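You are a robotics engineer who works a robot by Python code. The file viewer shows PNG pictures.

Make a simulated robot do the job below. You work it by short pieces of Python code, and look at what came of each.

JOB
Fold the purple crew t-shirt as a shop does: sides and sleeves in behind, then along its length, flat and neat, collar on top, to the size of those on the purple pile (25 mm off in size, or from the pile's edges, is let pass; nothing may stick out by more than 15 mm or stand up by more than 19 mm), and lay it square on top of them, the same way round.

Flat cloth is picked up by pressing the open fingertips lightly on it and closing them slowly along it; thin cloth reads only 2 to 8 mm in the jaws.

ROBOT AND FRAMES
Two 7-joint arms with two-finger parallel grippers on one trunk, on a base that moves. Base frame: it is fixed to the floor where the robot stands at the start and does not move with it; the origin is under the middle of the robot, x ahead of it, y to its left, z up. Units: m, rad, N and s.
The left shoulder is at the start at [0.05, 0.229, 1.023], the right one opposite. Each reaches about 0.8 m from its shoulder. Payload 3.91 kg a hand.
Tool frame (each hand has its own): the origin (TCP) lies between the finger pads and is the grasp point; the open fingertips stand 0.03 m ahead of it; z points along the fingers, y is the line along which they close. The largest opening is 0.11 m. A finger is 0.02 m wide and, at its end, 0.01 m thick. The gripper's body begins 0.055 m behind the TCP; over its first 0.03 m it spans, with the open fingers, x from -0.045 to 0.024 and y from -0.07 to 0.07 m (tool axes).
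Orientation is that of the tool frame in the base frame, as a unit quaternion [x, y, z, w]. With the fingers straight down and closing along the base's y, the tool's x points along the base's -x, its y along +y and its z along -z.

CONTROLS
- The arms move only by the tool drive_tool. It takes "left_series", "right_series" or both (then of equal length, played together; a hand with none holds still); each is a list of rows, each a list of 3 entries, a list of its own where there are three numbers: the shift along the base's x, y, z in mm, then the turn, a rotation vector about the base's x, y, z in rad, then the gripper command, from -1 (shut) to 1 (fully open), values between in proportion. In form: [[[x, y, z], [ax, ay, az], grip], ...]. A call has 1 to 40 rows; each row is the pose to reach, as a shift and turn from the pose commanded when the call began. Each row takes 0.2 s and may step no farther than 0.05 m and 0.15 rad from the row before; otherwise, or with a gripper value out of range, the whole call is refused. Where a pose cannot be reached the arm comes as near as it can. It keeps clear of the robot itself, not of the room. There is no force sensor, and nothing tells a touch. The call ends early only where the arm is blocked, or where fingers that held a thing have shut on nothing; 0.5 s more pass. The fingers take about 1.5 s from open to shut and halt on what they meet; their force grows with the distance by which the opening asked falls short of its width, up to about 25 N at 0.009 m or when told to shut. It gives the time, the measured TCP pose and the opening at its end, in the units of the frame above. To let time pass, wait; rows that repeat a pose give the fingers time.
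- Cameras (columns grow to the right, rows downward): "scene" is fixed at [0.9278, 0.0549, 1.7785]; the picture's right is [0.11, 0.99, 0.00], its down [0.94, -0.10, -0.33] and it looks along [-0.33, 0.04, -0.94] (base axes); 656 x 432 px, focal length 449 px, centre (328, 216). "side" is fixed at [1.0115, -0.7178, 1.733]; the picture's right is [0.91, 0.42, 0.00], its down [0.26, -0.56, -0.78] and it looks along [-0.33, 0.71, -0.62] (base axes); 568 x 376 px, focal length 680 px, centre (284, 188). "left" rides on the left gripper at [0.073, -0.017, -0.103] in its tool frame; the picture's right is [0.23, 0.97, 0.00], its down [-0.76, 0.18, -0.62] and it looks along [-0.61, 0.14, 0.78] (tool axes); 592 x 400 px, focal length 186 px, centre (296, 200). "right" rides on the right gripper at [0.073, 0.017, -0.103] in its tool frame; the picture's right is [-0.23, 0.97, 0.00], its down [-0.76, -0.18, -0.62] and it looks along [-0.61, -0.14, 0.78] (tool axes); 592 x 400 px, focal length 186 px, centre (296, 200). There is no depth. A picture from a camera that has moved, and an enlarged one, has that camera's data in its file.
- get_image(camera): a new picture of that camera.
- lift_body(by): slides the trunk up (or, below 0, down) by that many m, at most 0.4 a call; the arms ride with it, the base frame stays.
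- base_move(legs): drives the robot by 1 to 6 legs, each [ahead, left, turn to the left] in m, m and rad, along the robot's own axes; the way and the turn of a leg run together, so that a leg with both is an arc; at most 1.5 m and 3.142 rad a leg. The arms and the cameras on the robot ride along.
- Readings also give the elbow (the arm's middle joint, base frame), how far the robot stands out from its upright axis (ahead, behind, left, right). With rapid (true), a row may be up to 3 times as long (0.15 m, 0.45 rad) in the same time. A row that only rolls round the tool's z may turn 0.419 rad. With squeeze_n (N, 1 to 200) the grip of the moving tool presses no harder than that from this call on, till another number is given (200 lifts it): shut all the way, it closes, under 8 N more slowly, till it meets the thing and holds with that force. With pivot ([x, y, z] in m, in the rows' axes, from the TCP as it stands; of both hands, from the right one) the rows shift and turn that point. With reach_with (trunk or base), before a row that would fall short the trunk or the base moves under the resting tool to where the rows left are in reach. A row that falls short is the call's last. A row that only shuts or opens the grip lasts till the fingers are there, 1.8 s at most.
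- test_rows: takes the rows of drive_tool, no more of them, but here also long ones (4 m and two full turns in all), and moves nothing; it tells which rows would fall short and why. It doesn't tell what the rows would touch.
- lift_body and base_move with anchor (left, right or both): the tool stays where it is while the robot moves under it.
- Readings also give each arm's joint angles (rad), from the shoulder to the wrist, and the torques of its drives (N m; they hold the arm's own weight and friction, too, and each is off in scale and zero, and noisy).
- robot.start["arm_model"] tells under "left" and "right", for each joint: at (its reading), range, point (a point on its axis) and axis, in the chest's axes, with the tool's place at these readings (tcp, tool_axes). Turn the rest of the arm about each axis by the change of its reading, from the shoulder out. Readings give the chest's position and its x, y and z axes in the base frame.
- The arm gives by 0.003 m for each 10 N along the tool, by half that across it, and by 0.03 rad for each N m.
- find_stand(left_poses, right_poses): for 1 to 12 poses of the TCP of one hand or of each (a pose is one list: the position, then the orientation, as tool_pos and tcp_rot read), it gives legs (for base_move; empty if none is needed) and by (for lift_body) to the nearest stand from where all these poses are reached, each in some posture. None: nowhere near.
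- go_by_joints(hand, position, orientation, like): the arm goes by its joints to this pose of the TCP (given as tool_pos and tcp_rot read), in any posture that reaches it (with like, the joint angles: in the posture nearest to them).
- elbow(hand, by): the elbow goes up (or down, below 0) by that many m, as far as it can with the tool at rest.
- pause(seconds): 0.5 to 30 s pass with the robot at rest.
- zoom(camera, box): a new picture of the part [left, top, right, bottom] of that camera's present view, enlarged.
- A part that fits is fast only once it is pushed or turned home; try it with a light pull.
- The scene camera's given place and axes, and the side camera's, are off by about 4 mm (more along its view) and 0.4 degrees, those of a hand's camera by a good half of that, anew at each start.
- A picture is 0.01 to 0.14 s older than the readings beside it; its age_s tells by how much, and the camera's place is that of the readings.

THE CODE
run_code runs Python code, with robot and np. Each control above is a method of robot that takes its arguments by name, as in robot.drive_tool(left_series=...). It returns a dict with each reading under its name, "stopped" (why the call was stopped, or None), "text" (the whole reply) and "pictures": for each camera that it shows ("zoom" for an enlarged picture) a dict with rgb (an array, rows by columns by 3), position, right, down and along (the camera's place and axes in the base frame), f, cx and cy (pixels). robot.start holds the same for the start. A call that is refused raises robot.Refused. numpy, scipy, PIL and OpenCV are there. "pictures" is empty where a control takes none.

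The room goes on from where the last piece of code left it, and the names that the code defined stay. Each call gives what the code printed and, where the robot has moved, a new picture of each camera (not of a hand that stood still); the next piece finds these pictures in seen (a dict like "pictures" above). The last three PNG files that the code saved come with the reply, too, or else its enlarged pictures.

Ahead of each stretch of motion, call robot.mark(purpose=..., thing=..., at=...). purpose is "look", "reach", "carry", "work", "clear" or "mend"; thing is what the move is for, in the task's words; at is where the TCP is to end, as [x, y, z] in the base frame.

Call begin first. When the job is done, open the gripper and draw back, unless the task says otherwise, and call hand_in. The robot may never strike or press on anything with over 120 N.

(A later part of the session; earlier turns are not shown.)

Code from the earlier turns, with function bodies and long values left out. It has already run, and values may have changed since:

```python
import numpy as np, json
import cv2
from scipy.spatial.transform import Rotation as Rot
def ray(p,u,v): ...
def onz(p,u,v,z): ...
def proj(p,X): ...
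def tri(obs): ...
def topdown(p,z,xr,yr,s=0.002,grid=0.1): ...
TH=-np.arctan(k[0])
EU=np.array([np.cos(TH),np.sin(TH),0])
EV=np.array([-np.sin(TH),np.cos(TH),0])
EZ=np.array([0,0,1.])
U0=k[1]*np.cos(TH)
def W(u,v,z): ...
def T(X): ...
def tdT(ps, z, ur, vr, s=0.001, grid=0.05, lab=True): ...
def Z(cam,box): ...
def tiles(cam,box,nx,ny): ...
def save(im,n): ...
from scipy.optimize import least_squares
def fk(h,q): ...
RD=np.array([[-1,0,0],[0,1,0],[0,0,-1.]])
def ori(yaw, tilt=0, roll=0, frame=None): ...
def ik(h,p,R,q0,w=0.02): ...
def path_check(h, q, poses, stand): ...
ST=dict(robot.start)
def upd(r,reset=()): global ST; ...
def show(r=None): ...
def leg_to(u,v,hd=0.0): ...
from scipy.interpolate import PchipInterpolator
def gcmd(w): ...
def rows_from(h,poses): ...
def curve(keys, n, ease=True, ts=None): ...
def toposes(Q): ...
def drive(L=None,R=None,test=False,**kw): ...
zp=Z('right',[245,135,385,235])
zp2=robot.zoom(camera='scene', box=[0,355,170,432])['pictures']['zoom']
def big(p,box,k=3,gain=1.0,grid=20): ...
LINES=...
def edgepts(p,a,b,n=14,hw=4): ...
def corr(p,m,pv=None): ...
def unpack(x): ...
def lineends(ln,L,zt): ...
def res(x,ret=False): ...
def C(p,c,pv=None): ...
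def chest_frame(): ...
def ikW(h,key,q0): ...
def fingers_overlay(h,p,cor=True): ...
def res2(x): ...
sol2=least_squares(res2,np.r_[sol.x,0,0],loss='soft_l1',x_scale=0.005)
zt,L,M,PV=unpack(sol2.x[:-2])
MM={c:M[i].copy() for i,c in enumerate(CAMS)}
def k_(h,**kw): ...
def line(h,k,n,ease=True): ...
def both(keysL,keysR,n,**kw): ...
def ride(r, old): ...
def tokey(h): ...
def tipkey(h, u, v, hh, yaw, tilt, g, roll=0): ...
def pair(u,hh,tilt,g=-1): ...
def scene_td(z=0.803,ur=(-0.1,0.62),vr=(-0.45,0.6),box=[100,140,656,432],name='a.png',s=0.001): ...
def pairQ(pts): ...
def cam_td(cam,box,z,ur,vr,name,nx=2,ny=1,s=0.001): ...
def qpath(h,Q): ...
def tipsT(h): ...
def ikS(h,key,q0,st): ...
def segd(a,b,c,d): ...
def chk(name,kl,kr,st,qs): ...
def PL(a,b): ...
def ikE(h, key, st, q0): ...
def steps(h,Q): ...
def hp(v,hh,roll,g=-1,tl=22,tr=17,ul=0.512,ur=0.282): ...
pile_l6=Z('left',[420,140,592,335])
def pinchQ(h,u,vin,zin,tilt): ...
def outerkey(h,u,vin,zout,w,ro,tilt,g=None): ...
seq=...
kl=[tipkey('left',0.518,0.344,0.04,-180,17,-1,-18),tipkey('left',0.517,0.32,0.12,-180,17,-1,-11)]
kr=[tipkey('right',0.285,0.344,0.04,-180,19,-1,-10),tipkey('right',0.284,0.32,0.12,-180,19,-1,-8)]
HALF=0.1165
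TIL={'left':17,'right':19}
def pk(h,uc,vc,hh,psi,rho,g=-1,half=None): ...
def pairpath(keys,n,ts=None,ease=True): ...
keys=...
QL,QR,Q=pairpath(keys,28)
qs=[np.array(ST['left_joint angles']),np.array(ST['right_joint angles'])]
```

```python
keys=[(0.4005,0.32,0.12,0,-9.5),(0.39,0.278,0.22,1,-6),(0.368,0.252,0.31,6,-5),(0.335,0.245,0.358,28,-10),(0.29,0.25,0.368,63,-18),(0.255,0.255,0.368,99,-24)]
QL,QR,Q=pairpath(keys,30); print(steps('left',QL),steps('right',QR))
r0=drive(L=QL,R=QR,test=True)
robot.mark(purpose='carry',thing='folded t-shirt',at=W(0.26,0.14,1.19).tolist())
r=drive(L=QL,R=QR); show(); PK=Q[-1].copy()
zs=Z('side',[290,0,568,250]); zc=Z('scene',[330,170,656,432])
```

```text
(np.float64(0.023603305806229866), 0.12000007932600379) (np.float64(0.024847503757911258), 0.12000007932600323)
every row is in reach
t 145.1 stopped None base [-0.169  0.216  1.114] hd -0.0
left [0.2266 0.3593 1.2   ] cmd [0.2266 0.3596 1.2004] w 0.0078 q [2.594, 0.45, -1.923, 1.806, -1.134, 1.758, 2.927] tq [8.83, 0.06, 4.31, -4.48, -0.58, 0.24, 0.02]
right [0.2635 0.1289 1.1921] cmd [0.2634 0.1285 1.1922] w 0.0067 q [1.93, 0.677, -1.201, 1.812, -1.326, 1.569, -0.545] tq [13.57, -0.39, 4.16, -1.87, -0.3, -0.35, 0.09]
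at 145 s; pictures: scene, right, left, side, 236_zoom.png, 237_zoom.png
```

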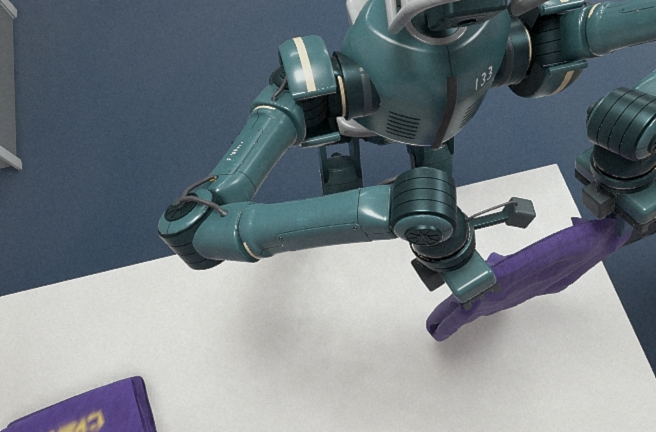

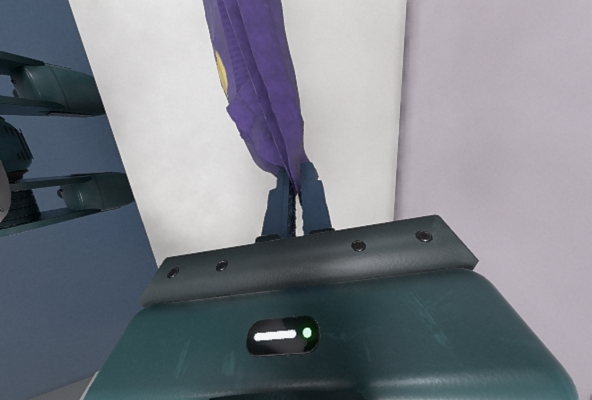

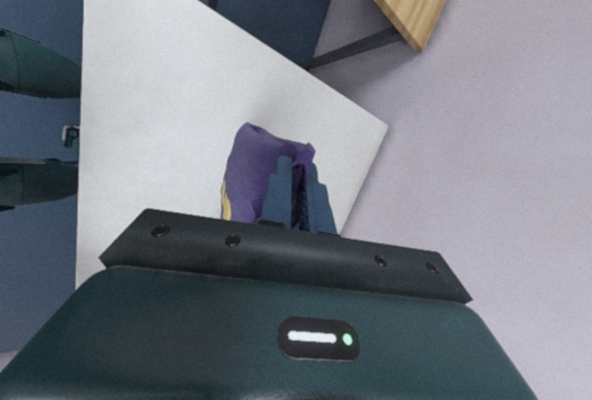

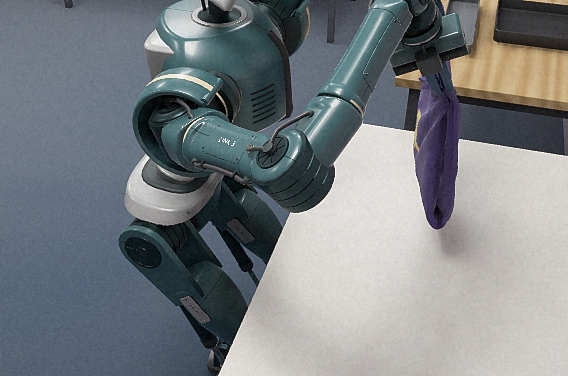

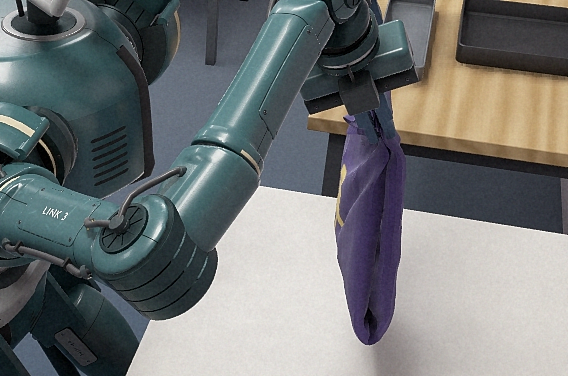

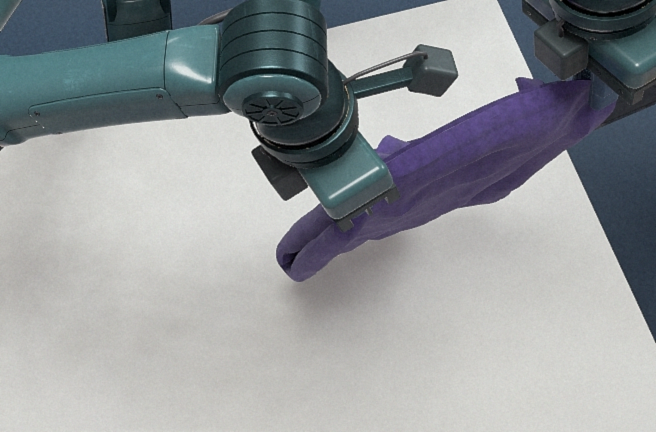

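```python
S12={c:dict(p) for c,p in seen.items()}
X,e=tri([(C(zs,'side'),370,343),(C(zc,'scene'),286,270)]); print('bottom right',T(X).round(3),e); BR=T(X)
zlf=Z('left',[200,100,350,225])
for zz in (0.85,0.86,0.87,0.88): print(zz,T(onz(C(S12['left'],'left'),247,123,zz)).round(3),proj(C(zc,'scene'),onz(C(S12['left'],'left'),247,123,zz)).round())
print('left tips',tipsT('left'),'right tips',tipsT('right'))
zr=Z('right',[180,0,340,200]); zs2=Z('side',[395,160,485,240])
```

```text
bottom right [0.305 0.137 0.88 ] [array([2. , 0.4]), array([-0.6, -2. ])]
0.85 [0.273 0.399 0.85 ] [471. 193.]
0.86 [0.27  0.398 0.86 ] [474. 189.]
0.87 [0.268 0.398 0.87 ] [477. 186.]
0.88 [0.265 0.398 0.88 ] [479. 182.]
left tips [array([0.2331, 0.3694, 1.1722]), array([0.2401, 0.3704, 1.1754])] right tips [array([0.2703, 0.1398, 1.1648]), array([0.2764, 0.1407, 1.1675])]
at 147 s; pictures: 239_zoom.png, 240_zoom.png, 241_zoom.png
```

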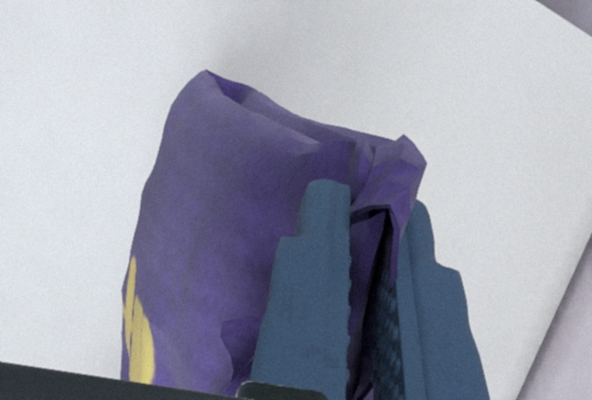

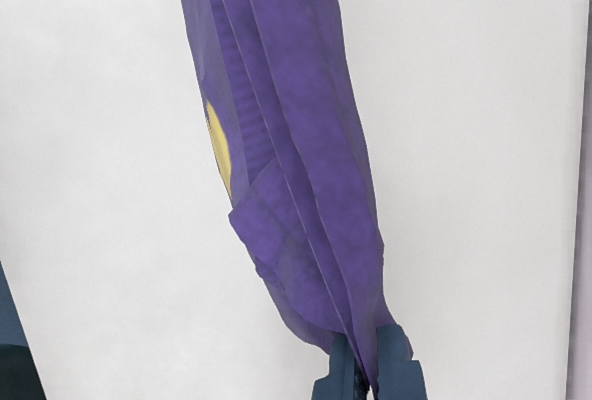

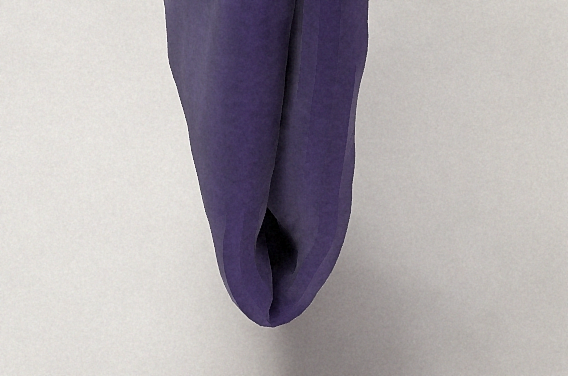

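```python
robot.mark(purpose='carry',thing='folded t-shirt, to the purple pile',at=W(0.265,-0.71,1.19).tolist())
old=ST; r=robot.base_move(legs=[leg_to(-0.168,-0.622,0)]); ride(r,old); show(); print('left tips',tipsT('left'),'right tips',tipsT('right'))
```

```text
t 155.4 stopped None base [-0.172 -0.63   1.114] hd -0.3
left [ 0.2262 -0.4877  1.2004] cmd [ 0.2262 -0.4877  1.2004] w 0.0078 q [2.592, 0.45, -1.923, 1.806, -1.136, 1.756, 2.925] tq [9.21, 0.51, 4.14, -4.57, -0.52, 0.21, 0.03]
right [ 0.2617 -0.719   1.192 ] cmd [ 0.2617 -0.719   1.192 ] w 0.0067 q [1.93, 0.679, -1.201, 1.813, -1.326, 1.569, -0.543] tq [13.18, -0.62, 4.17, -2.29, -0.32, -0.37, 0.13]
left tips [array([ 0.2328, -0.4777,  1.1726]), array([ 0.2398, -0.4766,  1.1758])] right tips [array([ 0.2686, -0.7081,  1.1647]), array([ 0.2747, -0.7072,  1.1674])]
at 155 s; pictures: scene, right, left, side
```

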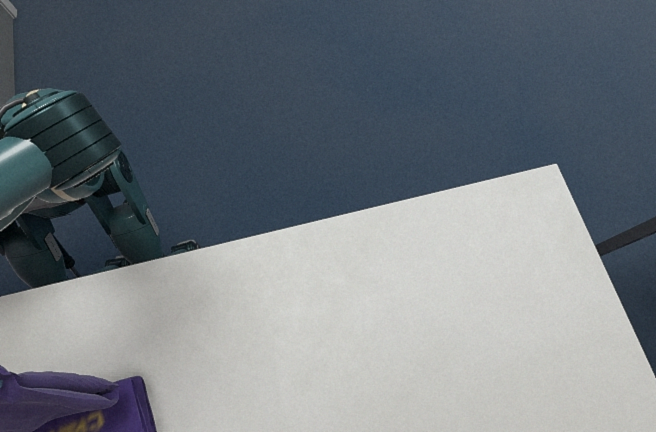

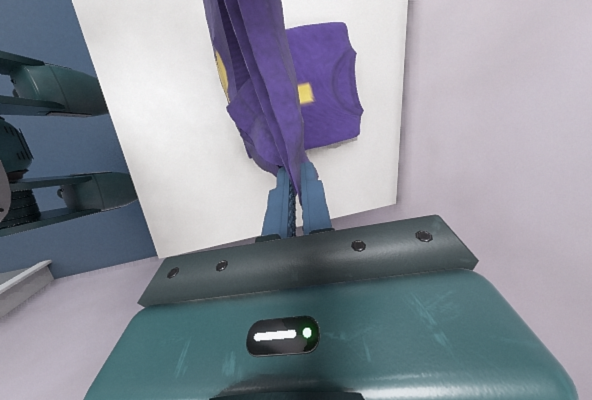

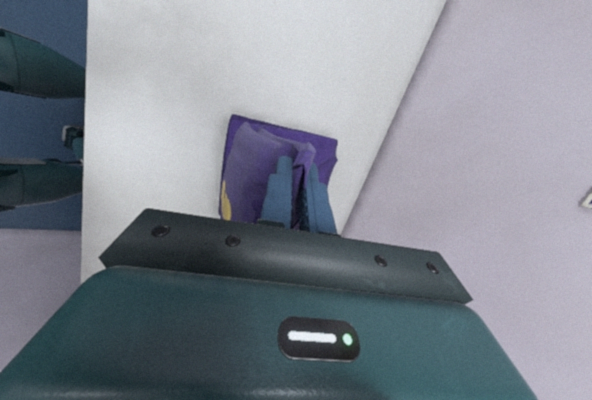

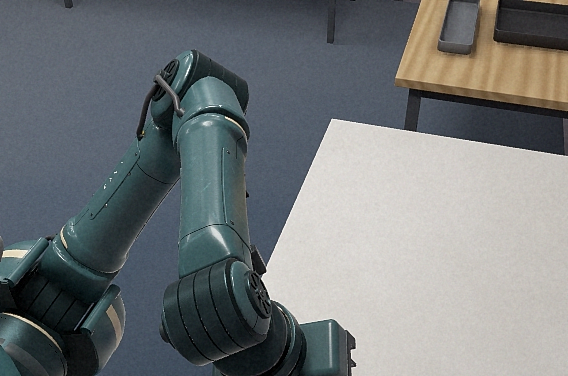

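```python
S13={c:dict(p) for c,p in seen.items()}
PA=np.radians(9); EA=EU*np.cos(PA)+EV*np.sin(PA); EB=-EU*np.sin(PA)+EV*np.cos(PA)
def AB(X): t=T(X); return np.array([t[0]*np.cos(PA)+t[1]*np.sin(PA),-t[0]*np.sin(PA)+t[1]*np.cos(PA),t[2]])
def WP(a,b,z): return W(*PL(a,b),z)
def tdP(ps,z,ar=(0.10,0.58),br=(-0.83,-0.41),s=0.001,grid=0.05,gain=1.15):
    if isinstance(ps,dict): ps=[ps]
    A,B=np.meshgrid(np.arange(ar[1],ar[0],-s),np.arange(br[1],br[0],-s),indexing='ij')
    Wd=A[...,None]*EA+B[...,None]*EB+U0*EU+z*EZ; out=np.zeros(A.shape+(3,),np.uint8)
    for p in ps:
        uv=proj(p,Wd).astype(np.float32); w=(Wd-np.array(p['position']))@np.array(p['along']); h,wd=p['rgb'].shape[:2]
        ok=(w>0.01)&(uv[...,0]>1)&(uv[...,0]<wd-1)&(uv[...,1]>1)&(uv[...,1]<h-1)
        out[ok]=cv2.remap(np.ascontiguousarray(p['rgb']),uv[...,0]-0.5,uv[...,1]-0.5,cv2.INTER_CUBIC)[ok]
    out=np.clip(out*gain,0,255).astype(np.uint8); ov=out.copy()
    xs=np.arange(np.ceil(ar[0]/grid-1e-6)*grid,ar[1],grid); ys=np.arange(np.ceil(br[0]/grid-1e-6)*grid,br[1],grid)
    for x in xs: r=int(round((ar[1]-x)/s)); cv2.line(ov,(0,r),(out.shape[1],r),(0,220,0),1)
    for y in ys: c=int(round((br[1]-y)/s)); cv2.line(ov,(c,0),(c,out.shape[0]),(0,220,0),1)
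    out=cv2.addWeighted(ov,0.4,out,0.6,0)
    for x in xs: cv2.putText(out,'%.2f'%x,(2,int(round((ar[1]-x)/s))-2),0,0.4,(255,0,0),1)
    for y in ys: cv2.putText(out,'%.2f'%y,(int(round((br[1]-y)/s))+2,12),0,0.35,(255,0,0),1)
    return out
pr7=Z('right',[200,10,400,180]); pl7=Z('left',[205,100,365,225]); ps7=Z('scene',[0,345,170,432])
save(np.vstack([np.hstack([tdP(C(pr7,'right'),0.825),tdP(C(pl7,'left'),0.832),tdP(C(ps7,'scene'),0.828)]),np.hstack([tdP(C(zp,'right',PV[4]),0.828),tdP(C(pile_l6,'left'),0.836),tdP(C(zp2,'scene'),0.828)])]),'a.png')
save(pl7['rgb'],'b.png'); save(ps7['rgb'],'c.png')
```

```text
at 156 s; pictures: a.png, b.png, c.png
```

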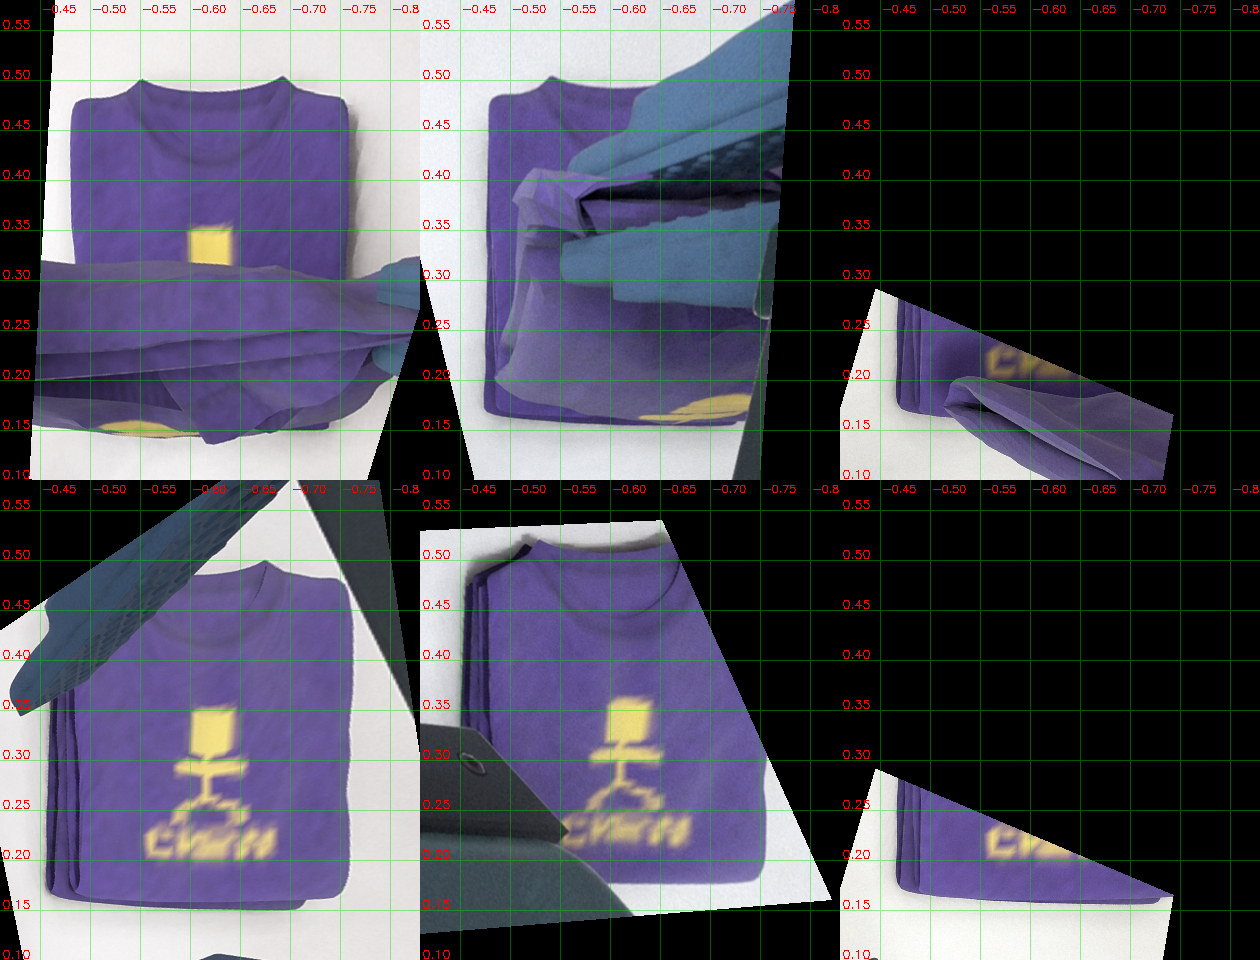

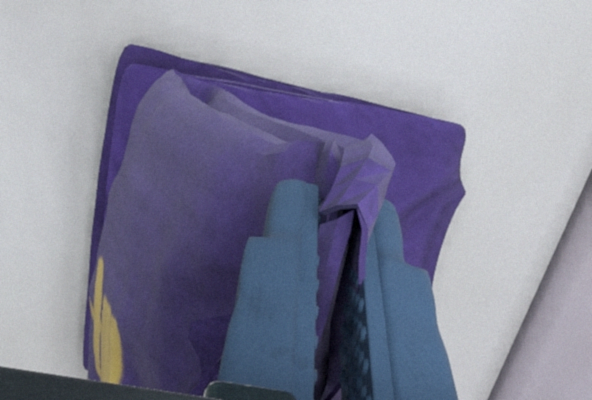

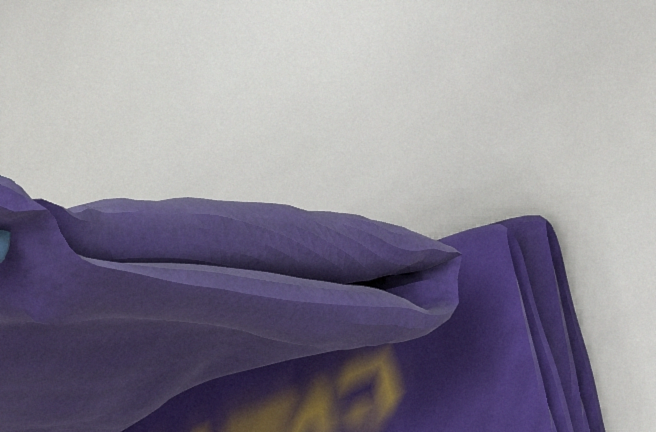

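```python
def tipc(h):
    P=np.array(ST[h+'_tool_pos']); R=Rot.from_quat(ST[h+'_tcp_rot']).as_matrix(); return P+R[:,2]*0.03
print('tips',AB(tipc('left')).round(4),AB(tipc('right')).round(4))
X,e=tri([(C(ps7,'scene'),460,253),(C(pl7,'left'),173,70)]); print('bottom left',AB(X).round(4),e)
X,e=tri([(C(ps7,'scene'),456,305),(C(pl7,'left'),216,89)]); print('bottom left far',AB(X).round(4),e)
X,e=tri([(C(ps7,'scene'),503,226),(C(pl7,'left'),139,65)]); print('pile top corner',AB(X).round(4),e)
X,e=tri([(C(ps7,'scene'),545,217),(C(pl7,'left'),128,45)]); print('pile low corner',AB(X).round(4),e)
# right edge at the bottom, from the earlier scene picture, carried along with the base
d=tipc('right')-W(0.2734,0.1403,1.166)
for zz in (0.87,0.88,0.89): print(zz,AB(onz(C(zc,'scene'),277,250,zz)+d).round(3),AB(onz(C(zc,'scene'),289,277,zz)+d).round(3))
```

```text
tips [ 0.1587 -0.5083  1.1742] [ 0.1576 -0.7415  1.1661]
bottom left [ 0.1846 -0.4831  0.9027] [array([-0.8,  1.4]), array([-0.8, -0.9])]
bottom left far [ 0.2083 -0.4874  0.9132] [array([-3.1,  4.7]), array([-2.2, -3.3])]
pile top corner [ 0.1739 -0.4838  0.8478] [array([-2.6,  4.8]), array([-2.6, -3.2])]
pile low corner [ 0.1725 -0.4736  0.8164] [array([-0.9,  2. ]), array([-1.1, -1.3])]
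0.87 [ 0.166 -0.747  0.87 ] [ 0.199 -0.748  0.87 ]
0.88 [ 0.166 -0.749  0.88 ] [ 0.199 -0.751  0.88 ]
0.89 [ 0.166 -0.752  0.89 ] [ 0.198 -0.753  0.89 ]
at 156 s; pictures: none, as the robot has not moved
```

```python
LINES['right']=((0.02,-0.925),(0.75,-0.925),0)
xb=sol2.x[:-2]; ztb,Lb,Mb,PVb=unpack(xb)
def fitpose(h,p,segs):
    obs=[(ln,edgepts(p,a,b,n=12,hw=5)) for ln,a,b in segs]
    def f(pv):
        q=corr(p,MM[h],pv); r=[]
        for ln,e in obs:
            A,B=lineends(ln,Lb,ztb); n=np.cross(A-q['position'],B-q['position']); l=np.array([n@q['right'],n@q['down'],n@q['along']]); l/=np.hypot(l[0],l[1])
            r.append((l[0]*(e[:,0]-q['cx'])+l[1]*(e[:,1]-q['cy'])+l[2]*q['f'])/0.5)
        return np.r_[np.concatenate(r),pv[:3]/0.004,pv[3:]/np.radians(0.4)]
    s=least_squares(f,np.zeros(6),loss='soft_l1',x_scale=0.005); pv=s.x
    tip=tipc(h); cp=np.array(p['position']); tt=cp+pv[:3]+Rot.from_rotvec(pv[3:]).apply(tip-cp)
    print(h,[len(e) for _,e in obs],'cost %.1f'%s.cost,(pv[:3]*1000).round(1),np.degrees(pv[3:]).round(2),'tip true',AB(tt).round(4),'told',AB(tip).round(4)); return pv
print(ztb)
pvl=fitpose('left',S13['left'],[('near',(88,8),(81,265)),('far',(442,8),(347,225))])
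pvr=fitpose('right',S13['right'],[('near',(74,8),(158,248)),('far',(407,8),(398,195))])
```

```text
0.7973601774724935
left [12, 12] cost 2.8 [-0.6 -0.1 -3.2] [ 0.39  0.52 -0.38] tip true [ 0.1571 -0.5074  1.1702] told [ 0.1587 -0.5083  1.1742]
right [12, 12] cost 2.2 [-0.1  0.  -2.8] [ 0.89  0.23 -0.03] tip true [ 0.1576 -0.7391  1.1629] told [ 0.1576 -0.7415  1.1661]
at 156 s; pictures: none, as the robot has not moved
```

```python
def laypath(keys,n,ts=None,ease=True):
    # keys: a, b, h, rho, left z trim, grip
    K=np.array(keys,float)
    if ts is None: ts=np.r_[0,np.cumsum(np.linalg.norm(np.diff(K[:,:3],axis=0),axis=1)+0.004)]
    s=np.arange(1,n+1)/n
    if ease: s=0.6*s+0.4*(3*s**2-2*s**3)
    Q=PchipInterpolator(np.array(ts)/ts[-1],K)(s) if n else K
    return layQ(Q)
def layQ(Q):
    QL=np.array([pk('left',*PL(a,b),h+dz,99,rho,g) for a,b,h,rho,dz,g in Q]); QR=np.array([pk('right',*PL(a,b),h,99,rho,g) for a,b,h,rho,dz,g in Q]); return QL,QR
k0=(0.158,-0.625,0.368,-24,0,-1)
keys=[k0,(0.135,-0.622,0.352,-23,-0.004,-1),(0.124,-0.620,0.332,-22,-0.005,-1),(0.14,-0.620,0.316,-21,-0.005,-1),(0.178,-0.619,0.298,-19,-0.005,-1),(0.25,-0.618,0.25,-15,-0.004,-1),(0.335,-0.617,0.18,-14,-0.002,-1)]
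QL,QR=laypath(keys,20)
rest=laypath([keys[-1],(0.405,-0.616,0.105,-19,-0.001,-1),(0.438,-0.616,0.06,-23,0,-1),(0.447,-0.616,0.043,-24,0,-1),(0.49,-0.616,0.047,-37,0,-1)],12)
drive(L=np.vstack([QL,rest[0]]),R=np.vstack([QR,rest[1]]),test=True)
qs=[np.array(ST['left_joint angles']),np.array(ST['right_joint angles'])]
for i in (3,7,11,15,19): chk(str(i),QL[i],QR[i],(-0.172,-0.63,-0.3,1.114),qs)
for i in (3,6,8,9,11): chk('r'+str(i),rest[0][i],rest[1][i],(-0.172,-0.63,-0.3,1.114),qs)
```

```text
right hand would fall short: row 28, 29, 30, 31, 32 (row 28: the arm is stretched; short by 0.007 m and 0.0 rad; no clear posture reaches the last pose from here; it does with the base 0.1 m ahead and 0.0 to the left; with reach_with the robot looks for a place from which the rows are in reach)
3          L 0.000 [ 2.75  0.43 -2.1   1.98 -1.    1.56  2.97]  R 0.000 [ 1.89  0.73 -1.21  1.97 -1.32  1.53 -0.45]  arms 0.225 elbz 1.38 1.20
7          L 0.000 [ 2.61  0.41 -2.18  1.88 -1.09  1.5   2.9 ]  R 0.000 [ 1.81  0.66 -1.28  1.82 -1.38  1.49 -0.56]  arms 0.225 elbz 1.36 1.18
11         L 0.000 [ 2.43  0.37 -2.25  1.68 -1.15  1.45  2.76]  R 0.000 [ 1.73  0.54 -1.34  1.55 -1.42  1.46 -0.73]  arms 0.225 elbz 1.33 1.16
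15         L 0.000 [ 2.27  0.31 -2.29  1.48 -1.21  1.4   2.66]  R 0.000 [ 1.66  0.42 -1.38  1.3  -1.46  1.41 -0.89]  arms 0.225 elbz 1.30 1.14
19         L 0.000 [ 2.15  0.27 -2.31  1.31 -1.23  1.35  2.58]  R 0.000 [ 1.61  0.31 -1.4   1.07 -1.48  1.36 -1.02]  arms 0.226 elbz 1.27 1.13
r3         L 0.000 [ 2.    0.21 -2.35  1.12 -1.3   1.25  2.54]  R 0.000 [ 1.54  0.17 -1.42  0.78 -1.51  1.25 -1.21]  arms 0.226 elbz 1.23 1.11
r6         L 0.000 [ 1.84  0.14 -2.38  0.93 -1.36  1.14  2.52]  R 0.000 [ 1.47 -0.04 -1.4   0.35 -1.5   1.12 -1.49]  arms 0.226 elbz 1.18 1.09
r8         L 0.000 [ 1.73  0.1  -2.4   0.79 -1.39  1.07  2.51]  R 0.007 [ 1.42 -0.14 -1.37  0.13 -1.48  1.   -1.64]  arms 0.226 elbz 1.15 1.07
r9         L 0.000 [ 1.71  0.08 -2.41  0.75 -1.41  1.04  2.52]  R 0.010 [ 1.41 -0.14 -1.36  0.13 -1.49  0.94 -1.66]  arms 0.226 elbz 1.14 1.07
r11        L 0.000 [ 1.7   0.05 -2.49  0.73 -1.54  0.9   2.69]  R 0.013 [ 1.38 -0.14 -1.33  0.13 -1.49  0.74 -1.75]  arms 0.226 elbz 1.14 1.06
at 156 s; pictures: scene, side
```

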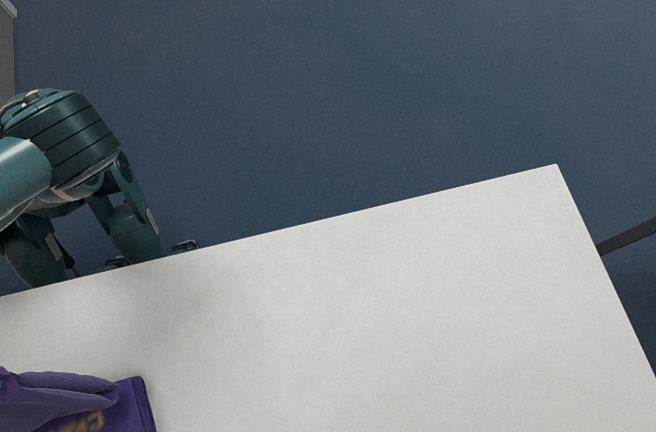

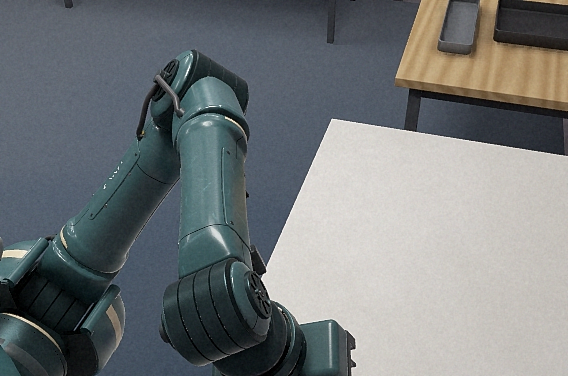

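```python
robot.mark(purpose='carry',thing='folded t-shirt, lay on the purple pile',at=WP(0.435,-0.74,0.866).tolist())
r=drive(L=QL,R=QR); show(); print('tips',AB(tipc('left')).round(4),AB(tipc('right')).round(4))
pr8=Z('right',[100,0,460,220]); pl8=Z('left',[130,70,400,240]); ps8=Z('scene',[0,345,170,432])
```

```text
t 160.3 stopped None base [-0.172 -0.63   1.114] hd -0.3
left [ 0.4037 -0.4516  1.0111] cmd [ 0.4037 -0.4517  1.012 ] w 0.0078 q [2.115, 0.293, -2.244, 1.319, -1.297, 1.395, 2.606] tq [15.62, 0.3, 4.49, -3.59, -0.46, 0.11, 0.06]
right [ 0.4404 -0.6831  1.0053] cmd [ 0.4404 -0.6828  1.0058] w 0.0067 q [1.597, 0.321, -1.382, 1.084, -1.497, 1.37, -1.019] tq [19.14, 0.9, 4.62, 1.13, 0.08, -0.34, 0.11]
tips [ 0.3352 -0.5004  0.9833] [ 0.335  -0.7338  0.9778]
at 160 s; pictures: scene, right, left, side, 250_zoom.png, 251_zoom.png, 252_zoom.png
```

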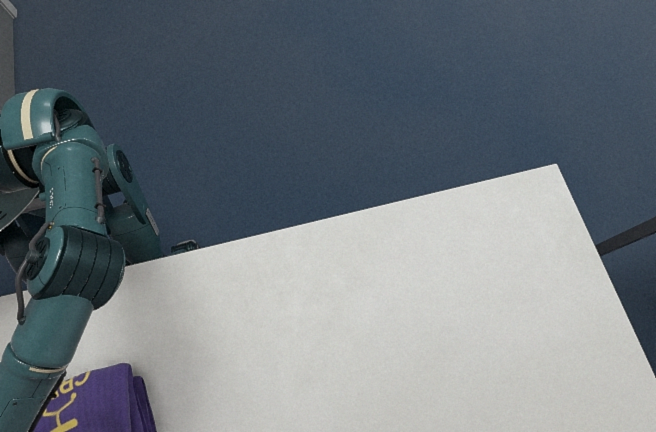

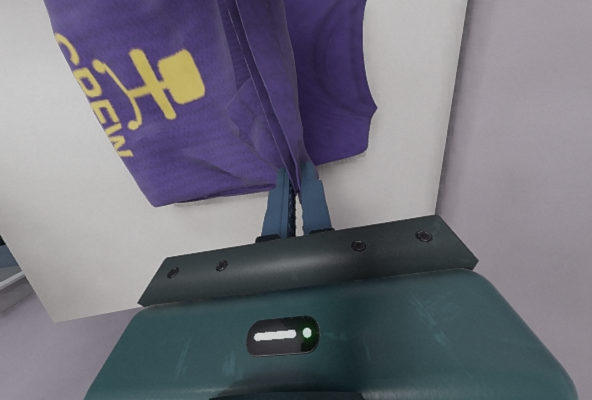

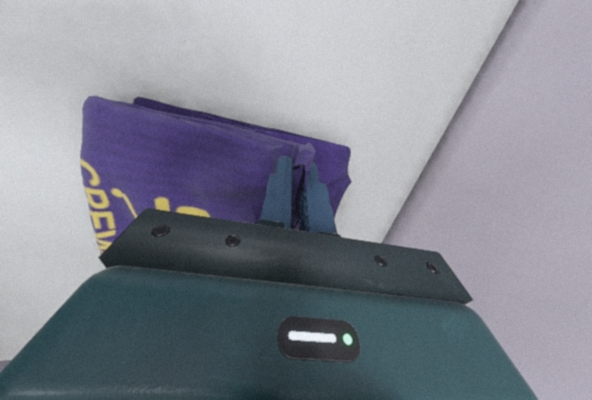

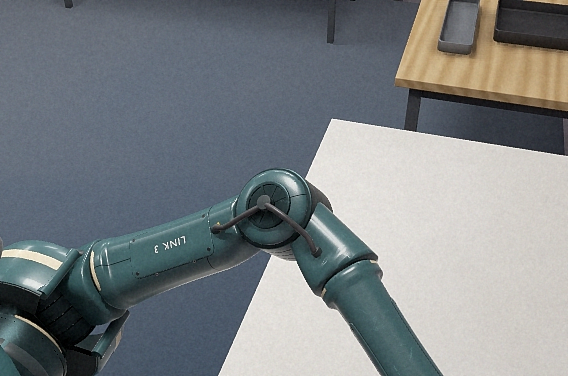

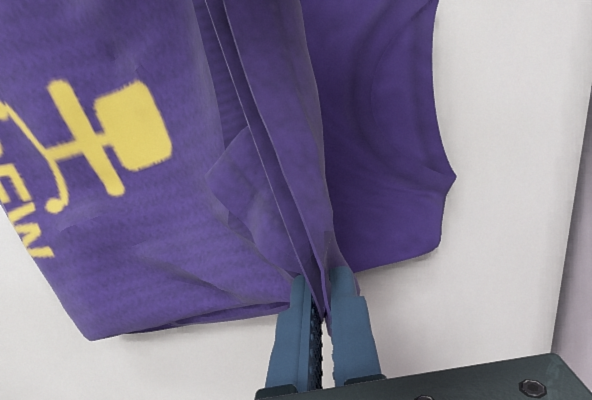

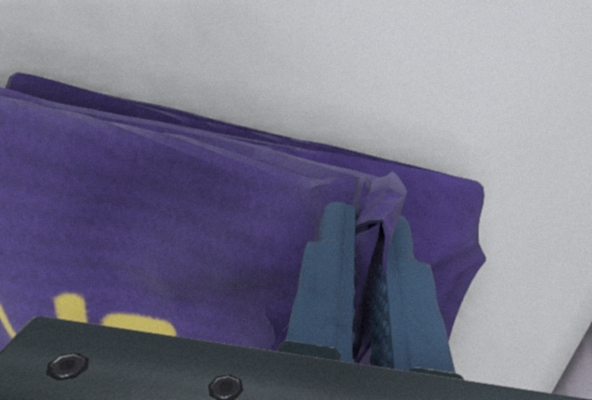

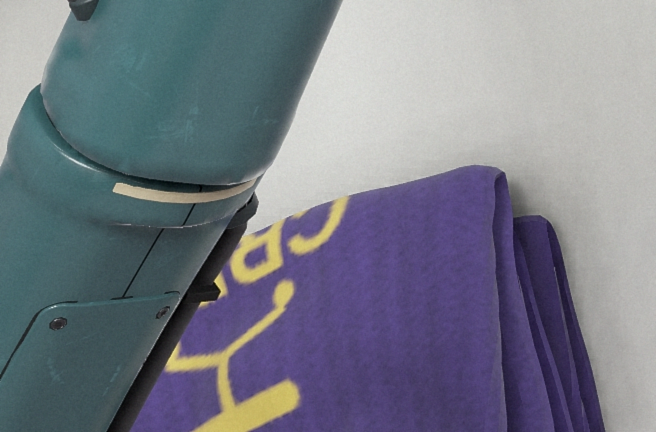

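```python
pl8=Z('left',[70,70,400,290])
save(np.hstack([tdP(C(pr8,'right'),0.845),tdP(C(pl8,'left'),0.852),tdP(C(ps8,'scene'),0.848)]),'a.png')
print(AB(tri([(C(ps8,'scene'),500,170),(C(seen['left'],'left'),86,99)])[0]).round(3), AB(tri([(C(ps8,'scene'),545,217),(C(seen['left'],'left'),137,98)])[0]).round(3))
```

```text
[ 0.14  -0.486  0.829] [ 0.171 -0.477  0.801]
at 162 s; pictures: a.png
```

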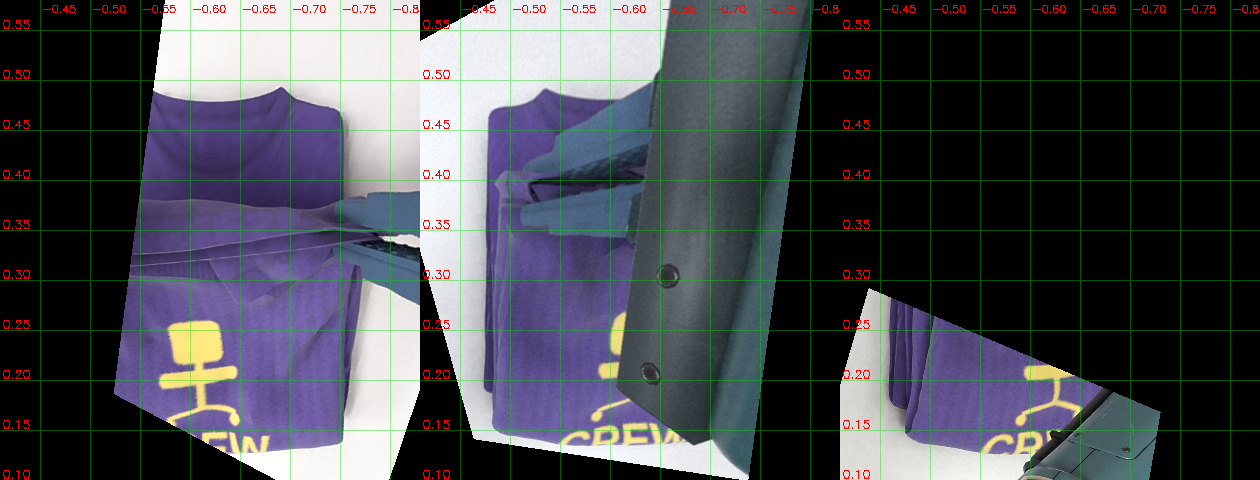

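```python
show()
old=ST; r=robot.base_move(legs=[leg_to(-0.163,-0.575,0)],anchor='both'); ride(r,old); show(); print('tips',AB(tipc('left')).round(4),AB(tipc('right')).round(4))
keys=[(0.335,-0.617,0.18,-14,-0.002,-1),(0.405,-0.617,0.108,-20,-0.001,-1),(0.436,-0.617,0.065,-24,0,-1),(0.446,-0.617,0.046,-25,0,-1)]
QL,QR=laypath(keys,12)
ext=layQ(np.array([(0.46,-0.617,0.048,-30,0,-1),(0.49,-0.617,0.05,-37,0,-1)]))
drive(L=np.vstack([QL,ext[0]]),R=np.vstack([QR,ext[1]]),test=True)
b=ST['robot x, y, heading']; stn=(*T([b[0],b[1],0])[:2],np.degrees(b[2]-TH),ST['chest position'][2])
qs=[np.array(ST['left_joint angles']),np.array(ST['right_joint angles'])]
for i in (5,11): chk(str(i),QL[i],QR[i],stn,qs)
for i in (0,1): chk('e',ext[0][i],ext[1][i],stn,qs)
```

```text
t 160.3 stopped None base [-0.172 -0.63   1.114] hd -0.3
left [ 0.4037 -0.4516  1.0111] cmd [ 0.4037 -0.4517  1.012 ] w 0.0078 q [2.115, 0.293, -2.244, 1.319, -1.297, 1.395, 2.606] tq [15.62, 0.3, 4.49, -3.59, -0.46, 0.11, 0.06]
right [ 0.4404 -0.6831  1.0053] cmd [ 0.4404 -0.6828  1.0058] w 0.0067 q [1.597, 0.321, -1.382, 1.084, -1.497, 1.37, -1.019] tq [19.14, 0.9, 4.62, 1.13, 0.08, -0.34, 0.11]
t 166.4 stopped None base [-0.161 -0.574  1.114] hd 0.1
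left [ 0.4035 -0.4521  1.0121] cmd [ 0.4035 -0.4521  1.0121] w 0.0078 q [2.093, 0.166, -2.197, 1.265, -1.262, 1.431, 2.681] tq [15.26, 0.93, 4.09, -3.68, -0.45, 0.25, -0.03]
right [ 0.4397 -0.6835  1.0054] cmd [ 0.4397 -0.6835  1.0054] w 0.0067 q [1.581, 0.485, -1.363, 1.206, -1.478, 1.393, -1.059] tq [17.53, 0.37, 4.46, 1.01, 0.27, -0.33, 0.07]
tips [ 0.3347 -0.5008  0.9843] [ 0.3342 -0.734   0.9779]
every row is in reach
5          L 0.000 [ 1.92  0.09 -2.27  1.04 -1.37  1.28  2.63]  R 0.000 [ 1.48  0.34 -1.39  0.92 -1.54  1.21 -1.25]  arms 0.226 elbz 1.21 1.09
11         L 0.000 [ 1.72  0.   -2.33  0.79 -1.46  1.14  2.62]  R 0.000 [ 1.38  0.15 -1.37  0.54 -1.54  1.02 -1.52]  arms 0.226 elbz 1.15 1.06
e          L 0.000 [ 1.72 -0.01 -2.36  0.8  -1.52  1.08  2.69]  R 0.000 [ 1.37  0.16 -1.36  0.55 -1.56  0.93 -1.53]  arms 0.226 elbz 1.15 1.06
e          L 0.000 [ 1.67 -0.04 -2.4   0.7  -1.59  1.    2.74]  R 0.000 [ 1.36  0.05 -1.31  0.33 -1.51  0.82 -1.73]  arms 0.226 elbz 1.13 1.06
at 167 s; pictures: scene, side
```

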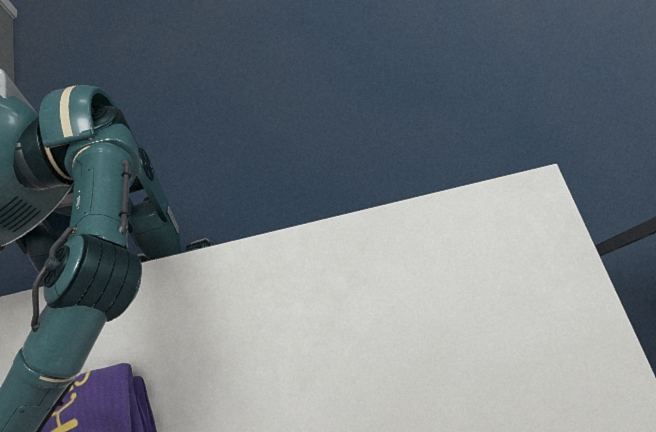

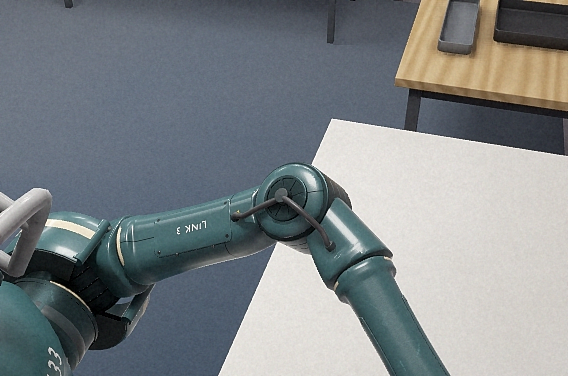

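```python
robot.mark(purpose='carry',thing='folded t-shirt, lay on the purple pile',at=WP(0.434,-0.743,0.87).tolist())
r=drive(L=QL,R=QR); show(); print('tips',AB(tipc('left')).round(4),AB(tipc('right')).round(4))
pr9=Z('right',[130,30,430,230]); pl9=Z('left',[150,70,420,240]); ps9=Z('scene',[0,345,170,432])
```

```text
t 169.4 stopped None base [-0.161 -0.574  1.114] hd 0.1
left [ 0.5073 -0.4348  0.8798] cmd [ 0.5082 -0.4351  0.8782] w 0.0078 q [1.674, 0.037, -2.19, 0.782, -1.588, 1.192, 2.609] tq [16.36, 1.02, 2.83, -3.02, -0.6, -0.2, 0.05]
right [ 0.5434 -0.6648  0.871 ] cmd [ 0.5449 -0.6662  0.87  ] w 0.007 q [1.382, 0.145, -1.361, 0.524, -1.546, 1.025, -1.522] tq [18.48, 0.51, 2.28, 1.54, 0.17, -0.32, 0.02]
tips [ 0.4451 -0.5002  0.8537] [ 0.4447 -0.7319  0.8453]
at 170 s; pictures: scene, right, left, side, 259_zoom.png, 260_zoom.png, 261_zoom.png
```

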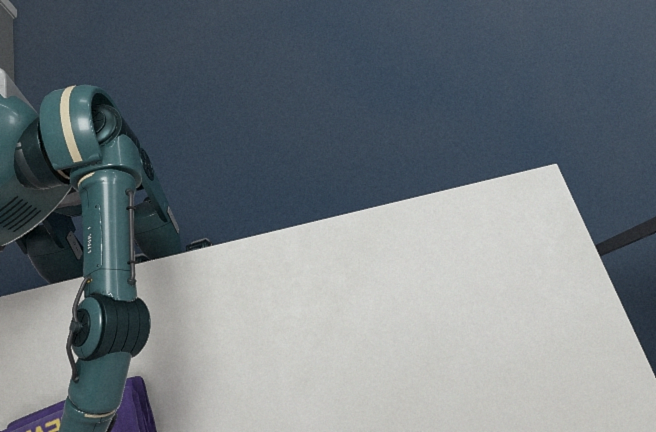

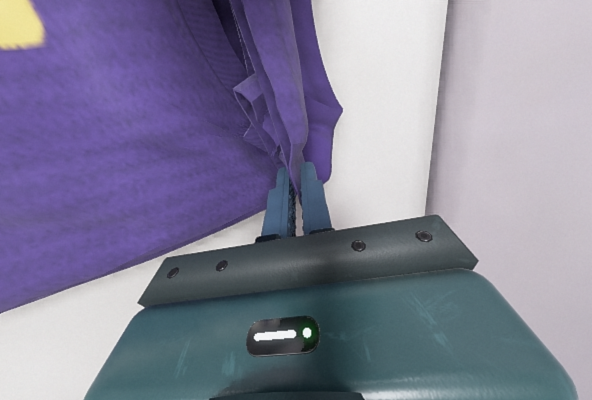

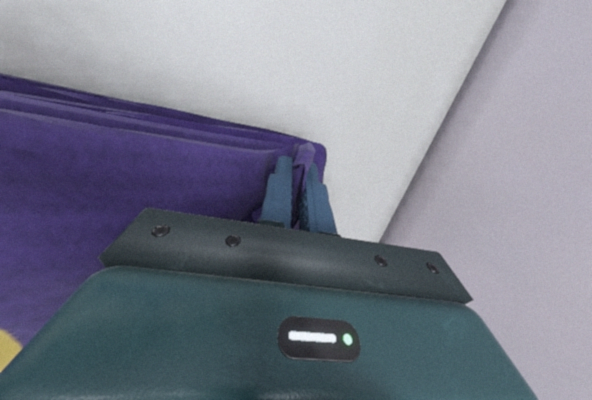

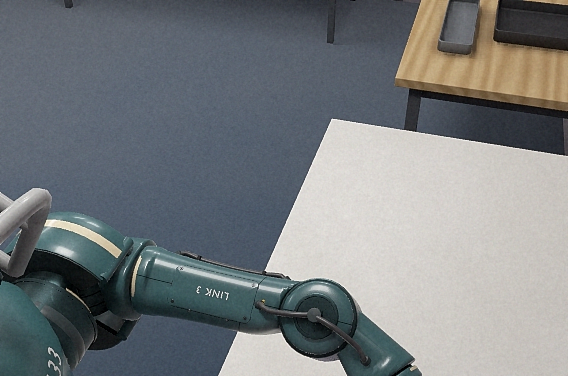

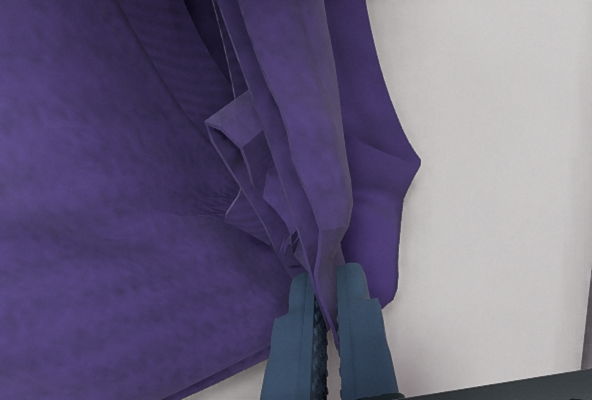

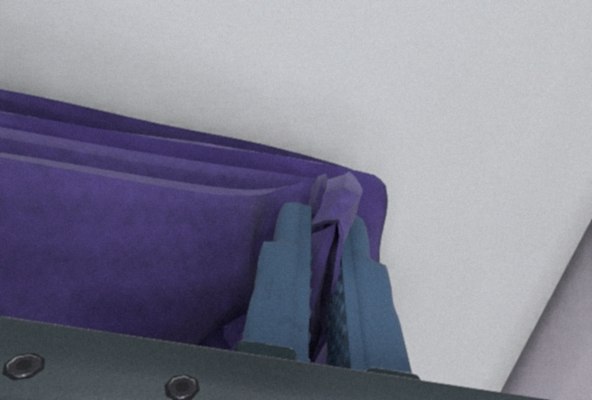

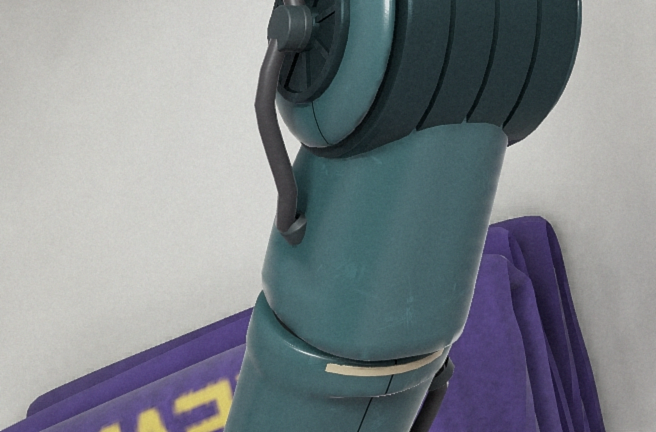

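```python
S14={c:dict(p) for c,p in seen.items()}
pr9=Z('right',[0,0,430,320]); pl9=Z('left',[0,50,420,400])
save(np.hstack([tdP(C(pr9,'right'),0.848),tdP(C(pl9,'left'),0.856),tdP(C(ps9,'scene'),0.848)]),'a.png')
save(np.clip(pr9['rgb']*1.3,0,255).astype(np.uint8),'b.png'); save(np.clip(pl9['rgb']*1.4,0,255).astype(np.uint8),'c.png')
```

```text
at 172 s; pictures: a.png, b.png, c.png
```

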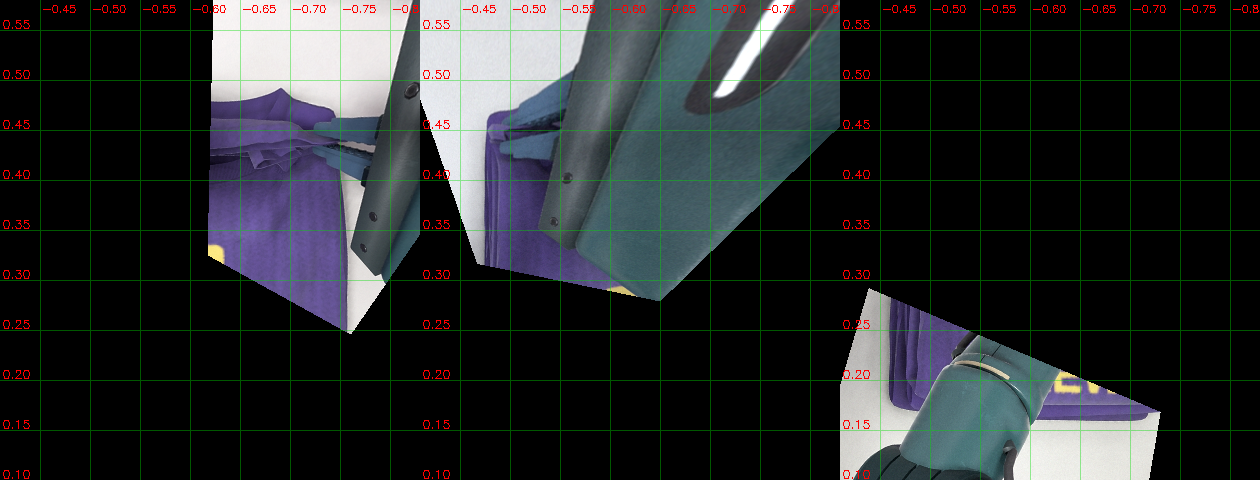

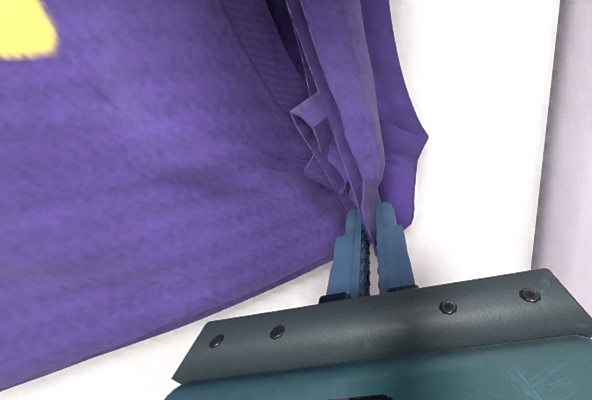

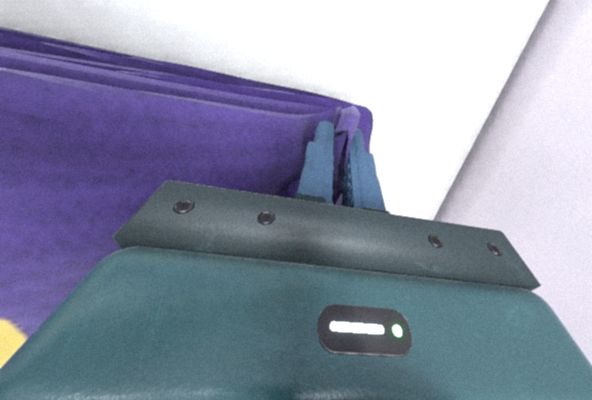

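```python
up=[(0.446,-0.617,0.046,-25,0,-1),(0.425,-0.617,0.075,-23,0,-1),(0.385,-0.617,0.12,-20,-0.001,-1),(0.315,-0.617,0.195,-17,-0.002,-1),(0.235,-0.618,0.27,-20,-0.004,-1),(0.175,-0.619,0.325,-24,-0.005,-1),(0.142,-0.620,0.348,-26,-0.005,-1)]
Q1=laypath(up,18)
dn=[up[-1],(0.128,-0.620,0.343,-26,-0.005,-1),(0.127,-0.620,0.331,-25,-0.005,-1),(0.141,-0.620,0.316,-23,-0.005,-1),(0.174,-0.619,0.298,-20,-0.005,-1),(0.238,-0.618,0.25,-16,-0.004,-1),(0.313,-0.617,0.18,-14,-0.002,-1),(0.381,-0.617,0.11,-18,-0.001,-1),(0.412,-0.617,0.068,-22,0,-1),(0.423,-0.617,0.049,-23,0,-1)]
Q2=laypath(dn,28)
drive(L=np.vstack([Q1[0],Q2[0][:20]]),R=np.vstack([Q1[1],Q2[1][:20]]),test=True)
qs=[np.array(ST['left_joint angles']),np.array(ST['right_joint angles'])]
for i in (4,9,13,17): chk(str(i),Q1[0][i],Q1[1][i],stn,qs)
for i in (2,5,10): chk('d'+str(i),Q2[0][i],Q2[1][i],stn,qs)
```

```text
every row is in reach
4          L 0.000 [ 1.91  0.16 -2.14  1.16 -1.5   1.36  2.71]  R 0.000 [ 1.49  0.41 -1.39  1.06 -1.56  1.21 -1.17]  arms 0.226 elbz 1.21 1.09
9          L 0.000 [ 2.18  0.28 -2.04  1.53 -1.35  1.55  2.87]  R 0.000 [ 1.64  0.65 -1.33  1.53 -1.48  1.41 -0.88]  arms 0.225 elbz 1.28 1.14
13         L 0.000 [ 2.53  0.26 -2.1   1.76 -1.11  1.51  2.97]  R 0.000 [ 1.77  0.81 -1.24  1.84 -1.4   1.49 -0.7 ]  arms 0.225 elbz 1.36 1.17
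17         L 0.000 [ 2.84  0.2  -2.15  1.87 -0.9   1.46  2.97]  R 0.000 [ 1.87  0.9  -1.15  2.01 -1.3   1.55 -0.58]  arms 0.225 elbz 1.40 1.18
d2         L 0.000 [ 2.9   0.16 -2.2   1.93 -0.82  1.37  2.97]  R 0.000 [ 1.85  0.94 -1.15  2.08 -1.3   1.53 -0.55]  arms 0.225 elbz 1.41 1.18
d5         L 0.000 [ 2.79  0.15 -2.26  1.87 -0.86  1.35  2.91]  R 0.000 [ 1.79  0.88 -1.21  1.98 -1.33  1.52 -0.61]  arms 0.225 elbz 1.40 1.17
d10        L 0.000 [ 2.55  0.12 -2.36  1.67 -0.93  1.3   2.79]  R 0.000 [ 1.7   0.74 -1.3   1.7  -1.41  1.48 -0.77]  arms 0.225 elbz 1.36 1.15
at 172 s; pictures: scene, side
```

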